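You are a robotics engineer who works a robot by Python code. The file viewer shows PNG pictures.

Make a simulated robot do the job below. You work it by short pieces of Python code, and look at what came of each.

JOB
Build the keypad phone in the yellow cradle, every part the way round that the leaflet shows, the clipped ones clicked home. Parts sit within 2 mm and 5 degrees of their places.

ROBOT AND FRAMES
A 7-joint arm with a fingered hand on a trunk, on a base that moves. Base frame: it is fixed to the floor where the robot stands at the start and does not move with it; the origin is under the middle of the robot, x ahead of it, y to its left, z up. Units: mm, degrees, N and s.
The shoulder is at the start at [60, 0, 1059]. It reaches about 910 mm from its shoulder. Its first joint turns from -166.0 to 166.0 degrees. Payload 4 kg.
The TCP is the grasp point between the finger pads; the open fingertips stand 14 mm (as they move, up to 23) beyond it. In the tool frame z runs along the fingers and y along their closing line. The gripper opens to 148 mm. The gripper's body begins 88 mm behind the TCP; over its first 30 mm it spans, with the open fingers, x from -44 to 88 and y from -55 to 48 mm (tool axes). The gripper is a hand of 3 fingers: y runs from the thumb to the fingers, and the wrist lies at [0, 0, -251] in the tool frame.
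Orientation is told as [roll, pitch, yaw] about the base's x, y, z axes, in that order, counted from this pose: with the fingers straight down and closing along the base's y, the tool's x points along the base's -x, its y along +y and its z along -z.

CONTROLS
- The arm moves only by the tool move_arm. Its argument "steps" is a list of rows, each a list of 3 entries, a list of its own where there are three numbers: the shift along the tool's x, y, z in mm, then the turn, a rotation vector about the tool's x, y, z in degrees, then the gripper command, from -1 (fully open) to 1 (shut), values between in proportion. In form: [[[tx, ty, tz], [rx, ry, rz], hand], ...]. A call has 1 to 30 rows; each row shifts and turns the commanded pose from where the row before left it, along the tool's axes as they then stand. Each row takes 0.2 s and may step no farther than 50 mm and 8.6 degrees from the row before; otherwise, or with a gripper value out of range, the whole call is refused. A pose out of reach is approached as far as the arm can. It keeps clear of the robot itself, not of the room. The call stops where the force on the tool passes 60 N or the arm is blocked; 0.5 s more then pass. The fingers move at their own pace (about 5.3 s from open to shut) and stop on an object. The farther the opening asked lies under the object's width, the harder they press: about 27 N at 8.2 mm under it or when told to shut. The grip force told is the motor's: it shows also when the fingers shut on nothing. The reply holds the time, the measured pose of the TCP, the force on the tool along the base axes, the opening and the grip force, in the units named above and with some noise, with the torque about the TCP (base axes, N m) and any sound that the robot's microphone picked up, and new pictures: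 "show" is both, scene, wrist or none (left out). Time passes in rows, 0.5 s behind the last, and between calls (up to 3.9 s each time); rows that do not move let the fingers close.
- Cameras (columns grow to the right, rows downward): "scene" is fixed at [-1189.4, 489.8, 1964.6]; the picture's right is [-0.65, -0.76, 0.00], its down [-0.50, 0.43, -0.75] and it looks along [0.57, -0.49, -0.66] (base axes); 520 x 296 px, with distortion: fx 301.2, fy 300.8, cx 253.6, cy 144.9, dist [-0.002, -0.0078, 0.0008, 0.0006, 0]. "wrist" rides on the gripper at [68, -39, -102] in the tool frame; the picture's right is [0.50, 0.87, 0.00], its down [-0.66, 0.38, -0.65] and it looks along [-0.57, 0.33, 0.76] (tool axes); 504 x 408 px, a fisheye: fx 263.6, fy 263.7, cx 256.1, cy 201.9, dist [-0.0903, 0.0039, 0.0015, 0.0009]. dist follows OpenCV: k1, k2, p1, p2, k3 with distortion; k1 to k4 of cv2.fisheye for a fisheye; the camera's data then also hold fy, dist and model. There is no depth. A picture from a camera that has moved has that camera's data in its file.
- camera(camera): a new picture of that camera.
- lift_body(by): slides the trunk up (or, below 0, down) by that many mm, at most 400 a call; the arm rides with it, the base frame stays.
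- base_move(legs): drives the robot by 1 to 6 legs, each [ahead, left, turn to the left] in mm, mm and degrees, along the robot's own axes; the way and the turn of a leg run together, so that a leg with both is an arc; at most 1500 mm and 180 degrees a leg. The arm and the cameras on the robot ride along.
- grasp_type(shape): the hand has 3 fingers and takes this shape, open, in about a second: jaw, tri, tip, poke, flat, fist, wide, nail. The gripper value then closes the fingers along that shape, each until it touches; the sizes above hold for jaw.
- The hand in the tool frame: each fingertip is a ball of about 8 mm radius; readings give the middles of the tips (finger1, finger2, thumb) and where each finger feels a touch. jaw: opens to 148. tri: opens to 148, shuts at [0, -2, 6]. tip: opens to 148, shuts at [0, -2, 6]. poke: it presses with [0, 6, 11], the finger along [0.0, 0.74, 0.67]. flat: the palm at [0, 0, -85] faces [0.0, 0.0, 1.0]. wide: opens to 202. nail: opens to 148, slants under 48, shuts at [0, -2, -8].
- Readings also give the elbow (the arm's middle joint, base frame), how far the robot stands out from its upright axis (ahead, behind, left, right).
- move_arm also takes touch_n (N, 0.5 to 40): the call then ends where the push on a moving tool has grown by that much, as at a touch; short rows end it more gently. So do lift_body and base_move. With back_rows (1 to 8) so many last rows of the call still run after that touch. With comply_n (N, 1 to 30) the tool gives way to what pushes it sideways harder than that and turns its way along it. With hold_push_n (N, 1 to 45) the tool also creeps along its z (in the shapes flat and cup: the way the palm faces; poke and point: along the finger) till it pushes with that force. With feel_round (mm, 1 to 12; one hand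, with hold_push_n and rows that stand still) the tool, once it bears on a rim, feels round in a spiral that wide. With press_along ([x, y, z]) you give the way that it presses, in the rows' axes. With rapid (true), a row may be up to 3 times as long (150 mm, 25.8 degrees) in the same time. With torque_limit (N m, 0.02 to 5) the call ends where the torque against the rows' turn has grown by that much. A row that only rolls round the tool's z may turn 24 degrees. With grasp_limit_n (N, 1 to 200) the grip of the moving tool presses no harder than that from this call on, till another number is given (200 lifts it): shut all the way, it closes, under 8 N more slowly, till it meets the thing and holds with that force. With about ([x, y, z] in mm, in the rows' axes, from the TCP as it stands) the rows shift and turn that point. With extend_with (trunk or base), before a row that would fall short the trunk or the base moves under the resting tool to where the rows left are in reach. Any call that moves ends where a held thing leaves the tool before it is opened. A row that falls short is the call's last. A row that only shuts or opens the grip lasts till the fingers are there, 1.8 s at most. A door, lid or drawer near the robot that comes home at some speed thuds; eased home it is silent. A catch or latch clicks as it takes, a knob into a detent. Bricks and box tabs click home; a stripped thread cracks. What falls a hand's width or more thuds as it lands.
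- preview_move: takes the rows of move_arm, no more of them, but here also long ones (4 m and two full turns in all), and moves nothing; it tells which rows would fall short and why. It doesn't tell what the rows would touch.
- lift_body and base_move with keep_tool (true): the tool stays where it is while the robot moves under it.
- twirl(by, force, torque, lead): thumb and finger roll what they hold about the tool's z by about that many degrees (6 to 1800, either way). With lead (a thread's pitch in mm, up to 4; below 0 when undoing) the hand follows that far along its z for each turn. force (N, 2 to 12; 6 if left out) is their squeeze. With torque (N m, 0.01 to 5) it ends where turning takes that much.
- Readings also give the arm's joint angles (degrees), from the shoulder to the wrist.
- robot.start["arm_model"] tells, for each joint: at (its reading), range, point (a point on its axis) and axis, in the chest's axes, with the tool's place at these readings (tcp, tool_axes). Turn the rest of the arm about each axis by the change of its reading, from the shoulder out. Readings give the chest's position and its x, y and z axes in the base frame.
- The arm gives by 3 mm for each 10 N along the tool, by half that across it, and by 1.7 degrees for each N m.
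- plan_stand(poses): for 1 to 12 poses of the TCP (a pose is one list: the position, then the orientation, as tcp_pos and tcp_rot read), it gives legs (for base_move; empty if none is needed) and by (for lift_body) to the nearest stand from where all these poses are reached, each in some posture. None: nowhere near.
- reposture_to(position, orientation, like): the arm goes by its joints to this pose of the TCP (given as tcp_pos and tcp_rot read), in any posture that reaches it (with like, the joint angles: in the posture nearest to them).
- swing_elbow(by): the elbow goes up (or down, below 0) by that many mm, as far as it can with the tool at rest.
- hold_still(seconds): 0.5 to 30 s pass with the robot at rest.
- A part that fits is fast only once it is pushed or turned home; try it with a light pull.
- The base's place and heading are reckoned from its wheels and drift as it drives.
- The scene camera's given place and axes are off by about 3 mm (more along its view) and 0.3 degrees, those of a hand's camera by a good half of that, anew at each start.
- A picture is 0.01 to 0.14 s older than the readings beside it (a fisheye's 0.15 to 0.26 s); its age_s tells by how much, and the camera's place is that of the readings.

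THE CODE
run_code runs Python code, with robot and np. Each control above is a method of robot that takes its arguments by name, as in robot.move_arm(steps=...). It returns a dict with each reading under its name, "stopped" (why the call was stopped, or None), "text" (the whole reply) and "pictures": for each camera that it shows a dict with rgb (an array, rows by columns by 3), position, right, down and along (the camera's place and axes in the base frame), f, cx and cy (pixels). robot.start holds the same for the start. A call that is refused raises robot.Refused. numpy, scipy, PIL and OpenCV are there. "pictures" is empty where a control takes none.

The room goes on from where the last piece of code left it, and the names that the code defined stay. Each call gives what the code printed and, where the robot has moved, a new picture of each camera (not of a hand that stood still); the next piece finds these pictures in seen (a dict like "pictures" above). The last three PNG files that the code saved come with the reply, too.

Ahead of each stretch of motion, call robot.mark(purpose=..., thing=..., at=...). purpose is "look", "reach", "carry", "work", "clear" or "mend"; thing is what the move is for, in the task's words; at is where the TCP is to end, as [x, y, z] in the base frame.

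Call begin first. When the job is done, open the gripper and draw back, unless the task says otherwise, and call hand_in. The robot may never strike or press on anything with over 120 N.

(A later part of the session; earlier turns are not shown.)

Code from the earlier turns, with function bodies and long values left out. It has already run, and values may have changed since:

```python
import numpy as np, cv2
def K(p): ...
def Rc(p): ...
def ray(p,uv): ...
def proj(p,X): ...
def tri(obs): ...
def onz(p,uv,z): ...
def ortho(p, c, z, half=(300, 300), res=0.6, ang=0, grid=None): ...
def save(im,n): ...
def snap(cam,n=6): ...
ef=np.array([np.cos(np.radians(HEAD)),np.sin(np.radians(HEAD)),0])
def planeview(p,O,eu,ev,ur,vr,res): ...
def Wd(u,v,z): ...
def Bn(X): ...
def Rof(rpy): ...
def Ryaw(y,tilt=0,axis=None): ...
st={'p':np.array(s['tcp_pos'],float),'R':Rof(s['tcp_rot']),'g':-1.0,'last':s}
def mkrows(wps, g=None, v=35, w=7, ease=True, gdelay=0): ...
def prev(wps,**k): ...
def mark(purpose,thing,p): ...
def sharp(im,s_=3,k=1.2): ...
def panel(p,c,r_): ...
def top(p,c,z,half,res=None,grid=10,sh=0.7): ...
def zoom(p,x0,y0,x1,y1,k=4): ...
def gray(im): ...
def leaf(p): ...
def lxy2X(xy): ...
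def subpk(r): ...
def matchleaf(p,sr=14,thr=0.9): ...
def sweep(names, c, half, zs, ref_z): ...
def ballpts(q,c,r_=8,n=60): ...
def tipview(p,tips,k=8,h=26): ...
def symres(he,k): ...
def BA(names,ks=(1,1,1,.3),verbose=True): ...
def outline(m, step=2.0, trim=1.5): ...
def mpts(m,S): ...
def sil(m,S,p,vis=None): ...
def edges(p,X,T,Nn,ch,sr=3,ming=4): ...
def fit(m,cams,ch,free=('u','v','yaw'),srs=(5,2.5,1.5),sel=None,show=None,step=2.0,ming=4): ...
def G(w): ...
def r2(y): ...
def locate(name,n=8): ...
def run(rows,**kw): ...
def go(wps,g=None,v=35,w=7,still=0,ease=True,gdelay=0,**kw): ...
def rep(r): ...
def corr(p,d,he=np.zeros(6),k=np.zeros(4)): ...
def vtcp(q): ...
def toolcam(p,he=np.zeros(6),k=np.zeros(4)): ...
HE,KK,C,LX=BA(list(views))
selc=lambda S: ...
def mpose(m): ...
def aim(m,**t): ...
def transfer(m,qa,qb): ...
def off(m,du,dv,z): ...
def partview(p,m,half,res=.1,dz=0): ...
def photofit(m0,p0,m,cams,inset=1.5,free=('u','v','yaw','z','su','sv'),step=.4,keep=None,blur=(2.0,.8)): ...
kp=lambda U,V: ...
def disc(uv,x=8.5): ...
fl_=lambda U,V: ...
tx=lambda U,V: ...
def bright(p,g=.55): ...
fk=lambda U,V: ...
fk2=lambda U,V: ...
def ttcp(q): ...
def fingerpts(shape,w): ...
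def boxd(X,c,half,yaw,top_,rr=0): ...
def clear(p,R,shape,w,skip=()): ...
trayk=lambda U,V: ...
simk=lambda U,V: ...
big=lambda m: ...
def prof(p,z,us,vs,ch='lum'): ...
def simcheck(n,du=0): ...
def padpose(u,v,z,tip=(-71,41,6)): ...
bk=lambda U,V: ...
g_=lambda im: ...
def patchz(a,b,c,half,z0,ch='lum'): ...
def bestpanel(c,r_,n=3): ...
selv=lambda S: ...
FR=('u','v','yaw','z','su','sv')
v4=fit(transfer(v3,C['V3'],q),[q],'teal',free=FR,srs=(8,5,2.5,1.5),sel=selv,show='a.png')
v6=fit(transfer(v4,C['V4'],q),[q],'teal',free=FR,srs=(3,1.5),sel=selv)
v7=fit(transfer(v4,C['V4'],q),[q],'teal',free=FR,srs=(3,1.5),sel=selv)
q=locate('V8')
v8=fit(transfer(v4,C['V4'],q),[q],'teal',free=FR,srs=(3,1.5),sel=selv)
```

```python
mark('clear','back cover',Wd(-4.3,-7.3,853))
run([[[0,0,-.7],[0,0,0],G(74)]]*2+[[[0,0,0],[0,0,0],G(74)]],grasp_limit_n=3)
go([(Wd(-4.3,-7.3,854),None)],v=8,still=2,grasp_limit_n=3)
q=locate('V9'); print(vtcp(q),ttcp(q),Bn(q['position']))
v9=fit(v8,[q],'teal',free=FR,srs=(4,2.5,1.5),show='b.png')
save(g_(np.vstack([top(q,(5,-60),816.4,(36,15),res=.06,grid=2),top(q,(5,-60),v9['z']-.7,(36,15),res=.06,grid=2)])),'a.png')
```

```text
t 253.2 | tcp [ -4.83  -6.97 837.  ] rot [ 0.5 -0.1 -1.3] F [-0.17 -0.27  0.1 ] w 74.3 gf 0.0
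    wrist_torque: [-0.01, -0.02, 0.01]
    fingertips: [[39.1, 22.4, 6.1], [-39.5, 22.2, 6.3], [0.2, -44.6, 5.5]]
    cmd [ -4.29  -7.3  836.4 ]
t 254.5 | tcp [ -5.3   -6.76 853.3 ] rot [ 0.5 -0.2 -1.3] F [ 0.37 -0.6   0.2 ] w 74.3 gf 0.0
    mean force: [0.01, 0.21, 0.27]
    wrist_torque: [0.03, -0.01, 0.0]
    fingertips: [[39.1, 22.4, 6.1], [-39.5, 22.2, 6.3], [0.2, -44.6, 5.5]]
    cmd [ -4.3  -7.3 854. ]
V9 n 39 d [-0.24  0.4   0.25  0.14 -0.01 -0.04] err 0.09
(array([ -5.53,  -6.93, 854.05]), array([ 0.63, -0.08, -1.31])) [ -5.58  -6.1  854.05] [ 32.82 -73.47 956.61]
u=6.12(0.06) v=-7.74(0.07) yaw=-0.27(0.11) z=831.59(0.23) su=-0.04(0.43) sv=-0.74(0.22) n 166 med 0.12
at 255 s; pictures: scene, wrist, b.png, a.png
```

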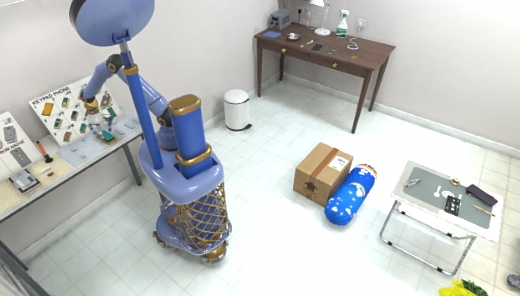

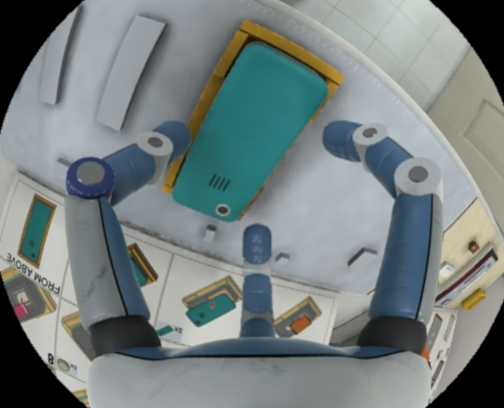

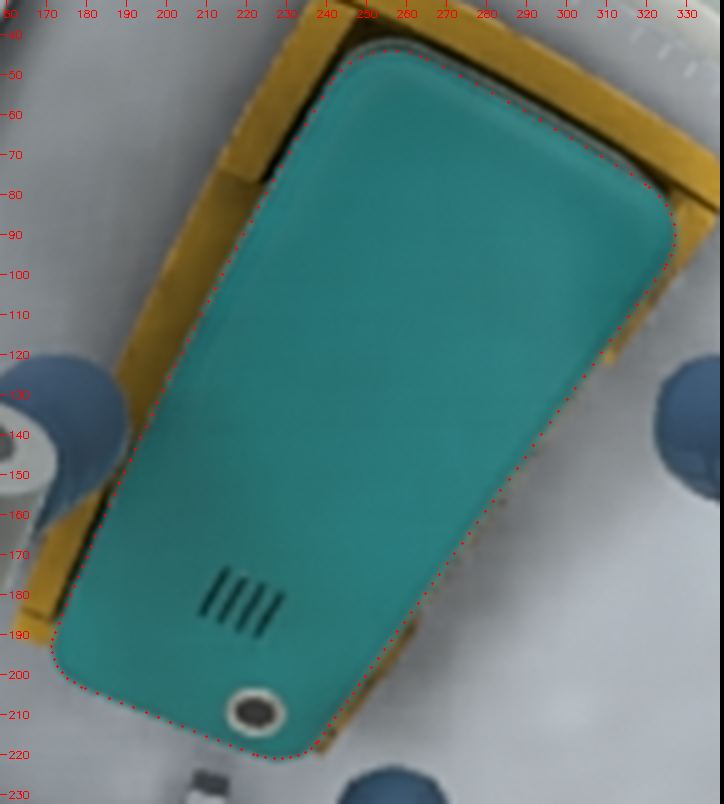

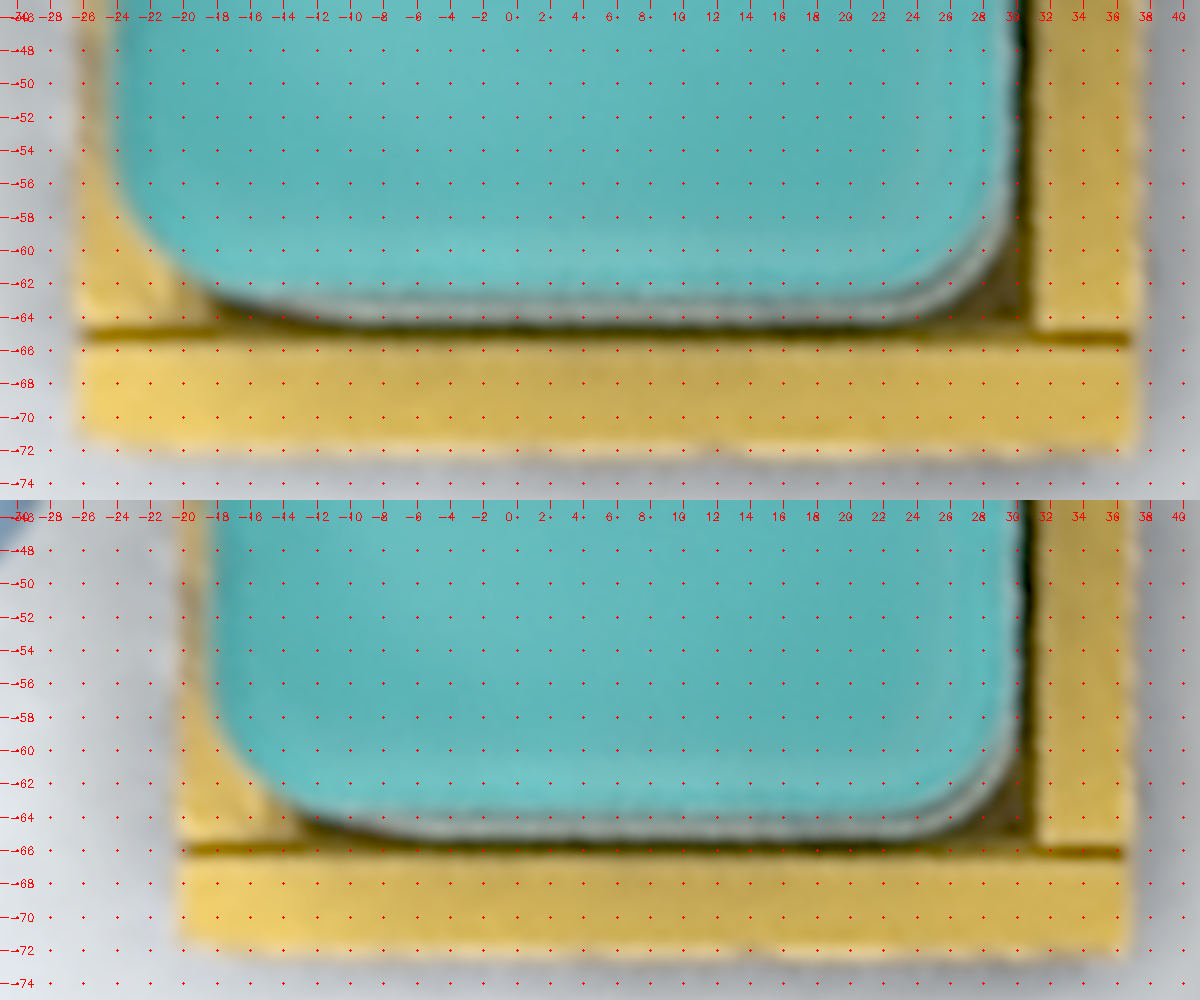

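```python
mark('work','back cover',Wd(6,-7.6,845))
go([(Wd(6.3,-8.4,852),Ryaw(-1.2,0.2,ef))],g=G(14),v=3,still=2,grasp_limit_n=200)
r=go([(Wd(6.3,-8.4,844),None)],v=0.7,ease=False,touch_n=1.5,grasp_limit_n=200)
q=locate('V10'); print(vtcp(q))
z0=st['p'][2]
r=go([(Wd(6.2,-8.4,z0-8),None)],v=0.8,ease=False,still=2,grasp_limit_n=200)
q=locate('V11'); print(vtcp(q))
selp=lambda S:(S[:,1]<-42)|((S[:,1]>45)&(S[:,0]>-10))
for n in('V10','V11'): fit({**v9,'z':830},[C[n]],'teal',free=FR,srs=(4,2.5,1.5),sel=selp,show='b.png')
```

```text
t 256.4 | tcp [  7.28  -7.89 852.1 ] rot [ 0.2 -0.2 -1.3] F [ 0.1  -0.02 -0.5 ] w 13.0 gf 0.1
    mean force: [-0.09, -0.31, -0.16]
    wrist_torque: [-0.01, 0.01, 0.02]
    fingertips: [[10.4, 6.0, 5.2], [-10.2, 5.8, 5.8], [-0.3, -14.2, 4.3]]
    cmd [  6.3  -8.4 852. ]
t 258.7 | tcp [  4.96  -8.57 847.4 ] rot [ 0.2 -0.2 -1.3] F [-0.34 -0.13  0.5 ] w 13.9 gf 0.0
    wrist_torque: [0.01, -0.01, 0.01]
    fingertips: [[13.3, 7.2, 6.5], [-12.7, 7.0, 6.0], [-0.1, -14.3, 5.8]]
    touch: [-, -, [0.4, -15.8, 15.3]]
    stopped in row 9: the force on the tool changed by as much as was asked; the commanded pose now lies on the row's line, as far along as the tool got
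    cmd [  6.3  -8.4 847.4]
V10 n 38 d [ 0.95  0.18 -0.02  0.08 -0.03 -0.1 ] err 0.1
(array([  5.66,  -7.88, 847.25]), array([ 0.21, -0.06, -1.26]))
t 261.6 | tcp [  4.92  -7.02 845.4 ] rot [ 0.1 -0.4 -1.2] F [ 1.05 -2.1  17.4 ] w 13.4 gf 0.1
    mean force: [-1.51, -0.38, 16.6]
    wrist_torque: [-0.08, -0.03, 0.0]
    fingertips: [[13.3, 7.2, 6.5], [-13.3, 8.5, 6.1], [-0.1, -14.3, 5.8]]
    touch: [[11.5, 6.3, 15.3], [-10.4, 7.9, 14.3], [2.5, -15.9, 15.3]]
    heard: snap
    cmd [  6.2  -8.4 839.4]
V11 n 38 d [-0.04 -0.03  1.67  0.18 -0.2   0.  ] err 0.12
(array([  5.35,  -7.63, 845.26]), array([ 0.18, -0.48, -1.28]))
u=6.12(25.00) v=-7.74(25.00) yaw=-0.27(25.00) z=830.00(25.00) su=-0.04(25.00) sv=-0.74(25.00) n 6 med 0.00
Traceback (most recent call last):
  File "code146", line 9, in <module>
    for n in('V10','V11'): fit({**v9,'z':830},[C[n]],'teal',free=FR,srs=(4,2.5,1.5),sel=selp,show='b.png')
                           ~~~^^^^^^^^^^^^^^^^^^^^^^^^^^^^^^^^^^^^^^^^^^^^^^^^^^^^^^^^^^^^^^^^^^^^^^^^^^^^
  File "code16", line 99, in fit
    uv=proj(p,sil(m,S,p)[0]); x0,y0=np.clip(uv.min(0)-12,0,[480,380]).astype(int); x1,y1=np.clip(uv.max(0)+12,20,[504,408]).astype(int)
                                            ~~~~~~^^^
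ValueError: zero-size array to reduction operation minimum which has no identity
at 262 s; pictures: scene, wrist
```

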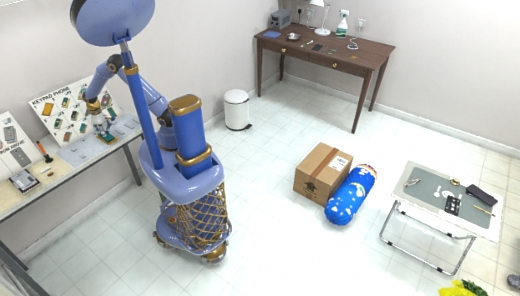

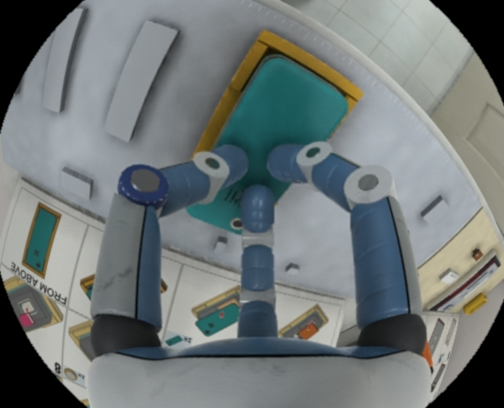

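```python
p=Wd(55,-50,880)
mark('clear','back cover',p)
go([(Wd(6.2,-8.4,853),None),(Wd(12,-13,866),None),(p,None)],g=-1,gdelay=2,v=12,still=3,grasp_limit_n=200)
q=locate('V12'); print(vtcp(q),Bn(q['position']))
v12=fit({**v9,'z':829},[q],'teal',free=FR,srs=(3,2,1.5),show='a.png')
print(outline(v9)[:3])
save(g_(np.hstack([top(q,(8,-10),828,(42,72),res=.12,grid=0),top(C['V11'],(8,-10),828,(42,72),res=.12,grid=0)])),'b.png')
```

```text
t 264.1 | tcp [ 55.78 -50.07 879.7 ] rot [ 0.1 -0.1 -1.4] F [ 0.43  0.51 -0.4 ] w 147.5 gf 0.1
    mean force: [-0.01, -0.14, 0.17]
    wrist_torque: [-0.02, 0.01, 0.0]
    fingertips: [[70.4, 41.6, 6.2], [-70.7, 40.7, 5.8], [-0.1, -81.8, 5.9]]
    cmd [ 55. -50. 880.]
V12 n 41 d [-0.4  -0.24  0.31  0.11  0.04 -0.02] err 0.09
(array([ 55.14, -50.17, 880.35]), array([ 0.25, -0.08, -1.28])) [  92.84 -116.69  983.17]
u=6.22(0.26) v=-8.12(0.27) yaw=-0.40(0.18) z=829.44(0.49) su=-0.35(0.36) sv=-0.02(0.29) n 166 med 0.07
[[ 0.   -1.    0.  ]
 [ 0.   -0.96  0.  ]
 [ 0.   -0.91  0.  ]]
at 264 s; pictures: scene, wrist, a.png, b.png
```

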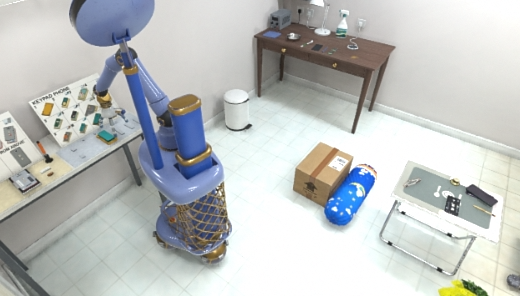

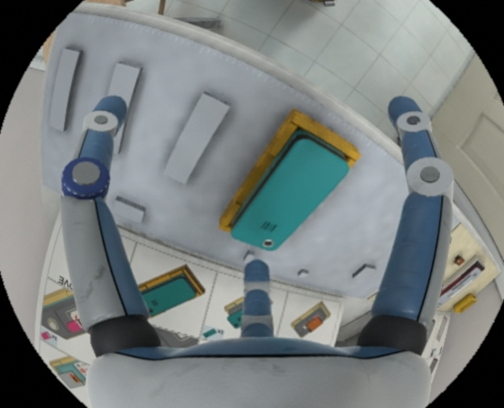

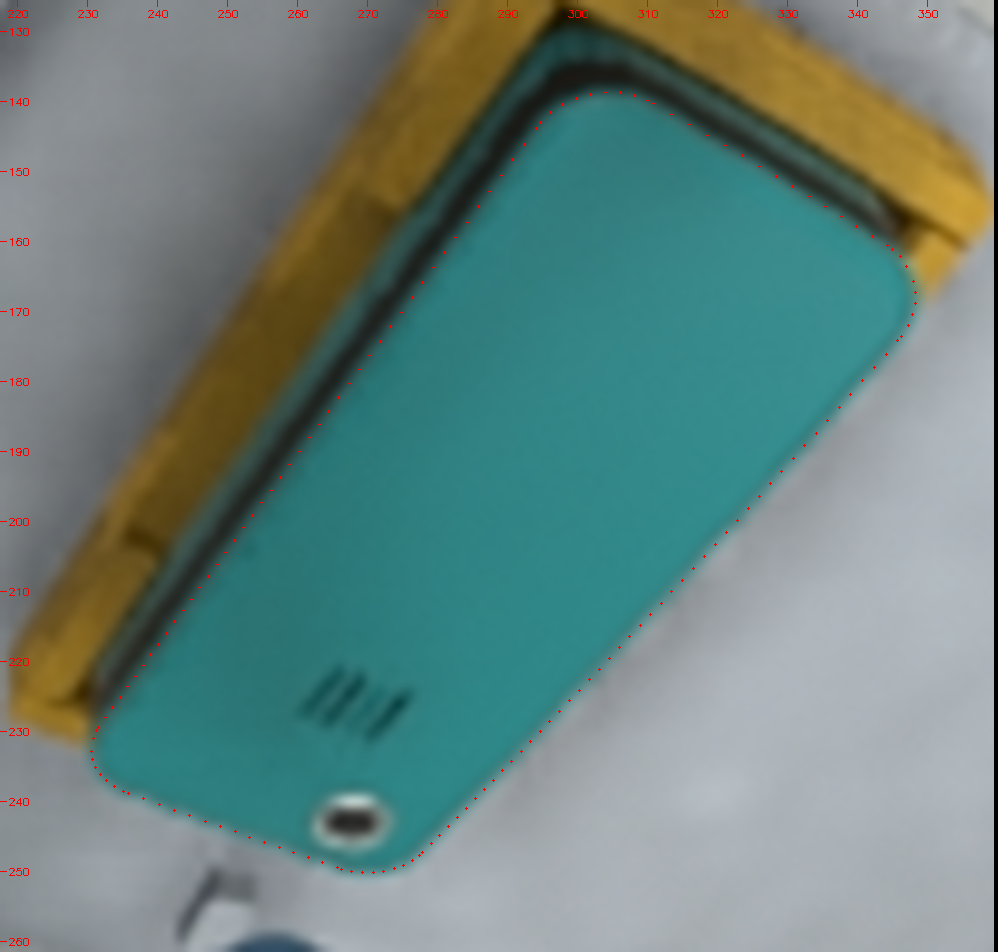

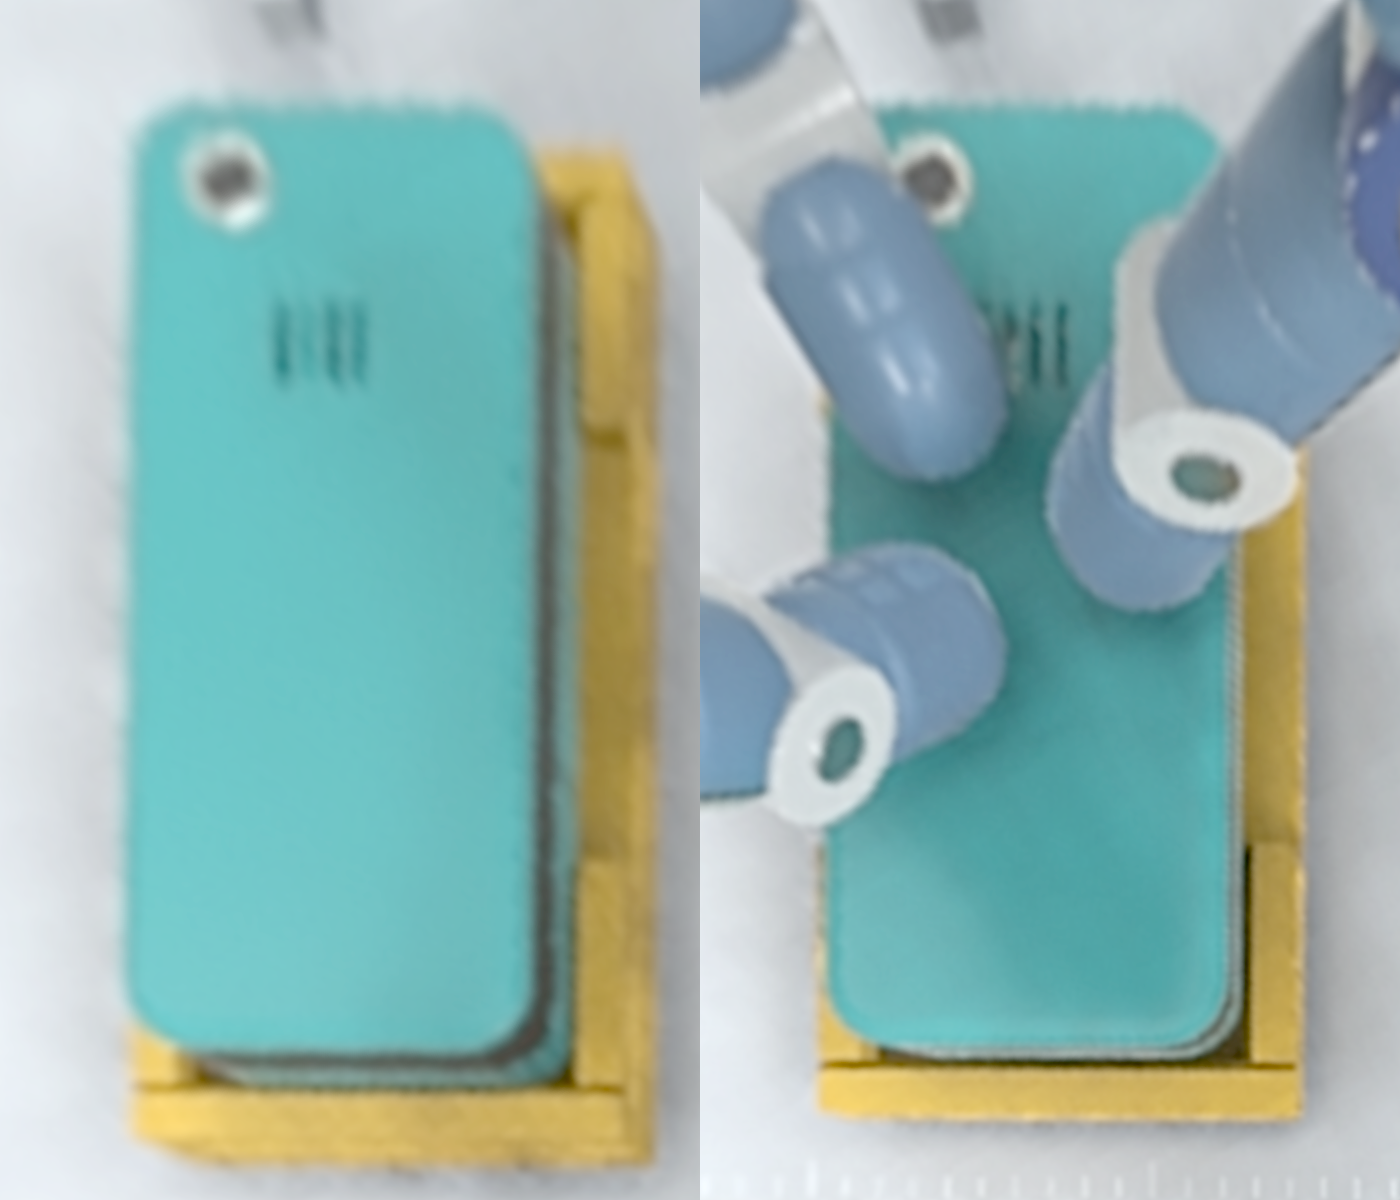

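```python
for n in('V9','V11','V12'):
    p=C[n]; us=np.arange(-11,1,.1); vs=np.arange(33,48,.1)
    I=prof(p,830.1,us,vs,(0,1,0)); Gs=cv2.GaussianBlur(I,(0,0),14); Rr_=prof(p,830.1,us,vs,(1,0,0))
    m_=(abs(I-Rr_)<25); Gs[~m_]=999; j,i=np.unravel_index(Gs.argmin(),Gs.shape); print(n,'lens at z830.1',us[i].round(1),vs[j].round(1))
save(np.vstack([top(C[n],(0,15),809,(270,120),res=.36,grid=50) for n in('W1','L1','V12')]),'a.png')
```

```text
V9 lens at z830.1 -5.7 40.1
V11 lens at z830.1 -5.9 38.0
V12 lens at z830.1 -5.3 38.4
at 264 s; pictures: none, as the robot has not moved
```

```python
im=np.vstack([top(C[n],(0,15),809,(270,120),res=.4,grid=50) for n in('W1','L1','V12')]); print(im.shape); save(im,'mat.png')
```

```text
(1800, 1350, 3)
at 264 s; pictures: mat.png
```

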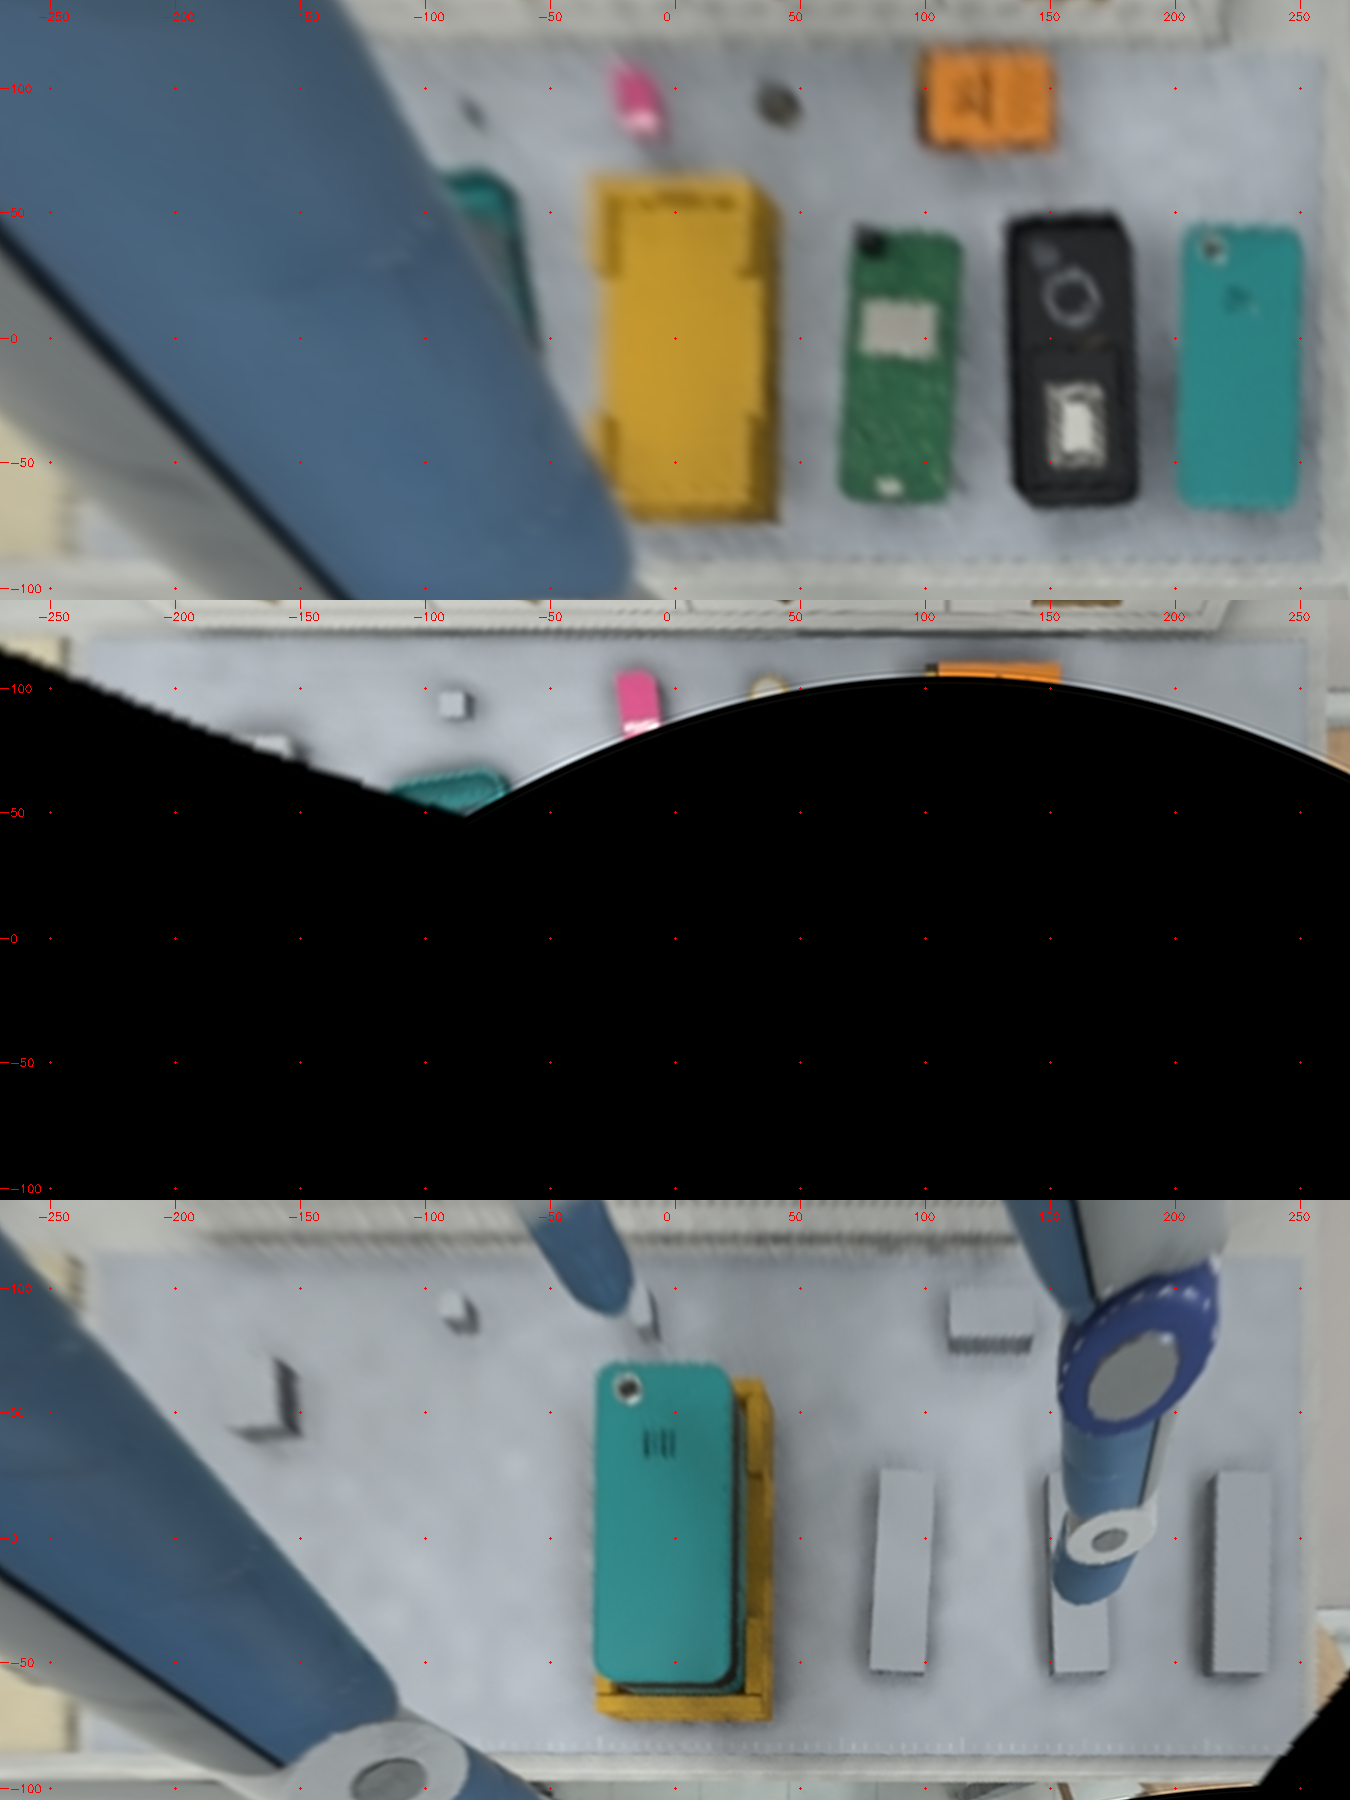

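```python
p=Wd(85,-85,950)
mark('clear','keypad phone',p)
go([(p,None)],v=25,still=2,grasp_limit_n=200)
q=locate('V13'); v13=fit(v12,[q],'teal',free=FR,srs=(2.5,1.5))
```

```text
t 265.6 | tcp [ 82.8 -84.  950.1] rot [ 0.1 -0.1 -1.4] F [-0.19  0.05  0.8 ] w 147.5 gf 0.0
    mean force: [-0.04, -0.09, 0.37]
    wrist_torque: [0.0, 0.01, -0.02]
    fingertips: [[70.4, 41.6, 6.2], [-70.7, 40.7, 5.8], [-0.1, -81.8, 5.9]]
    cmd [ 85. -85. 950.]
V13 n 55 d [-0.53 -0.22  0.23  0.09 -0.   -0.08] err 0.09
u=5.32(0.60) v=-7.08(0.69) yaw=-0.71(0.31) z=827.68(1.20) su=-0.30(0.63) sv=0.46(0.53) n 166 med 0.08
at 266 s; pictures: scene, wrist
```

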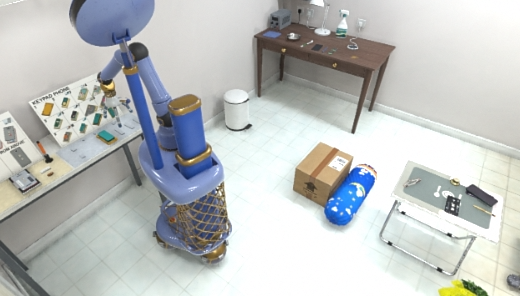

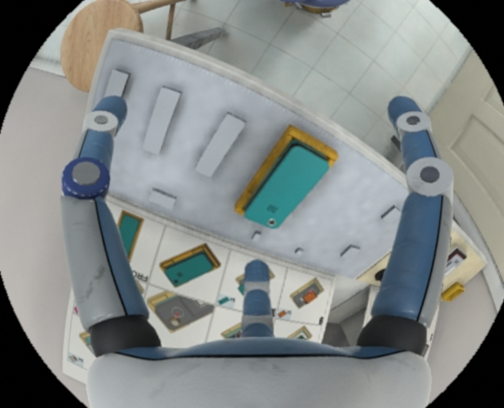

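Request:
hand_in()

```text
Handed in.
```

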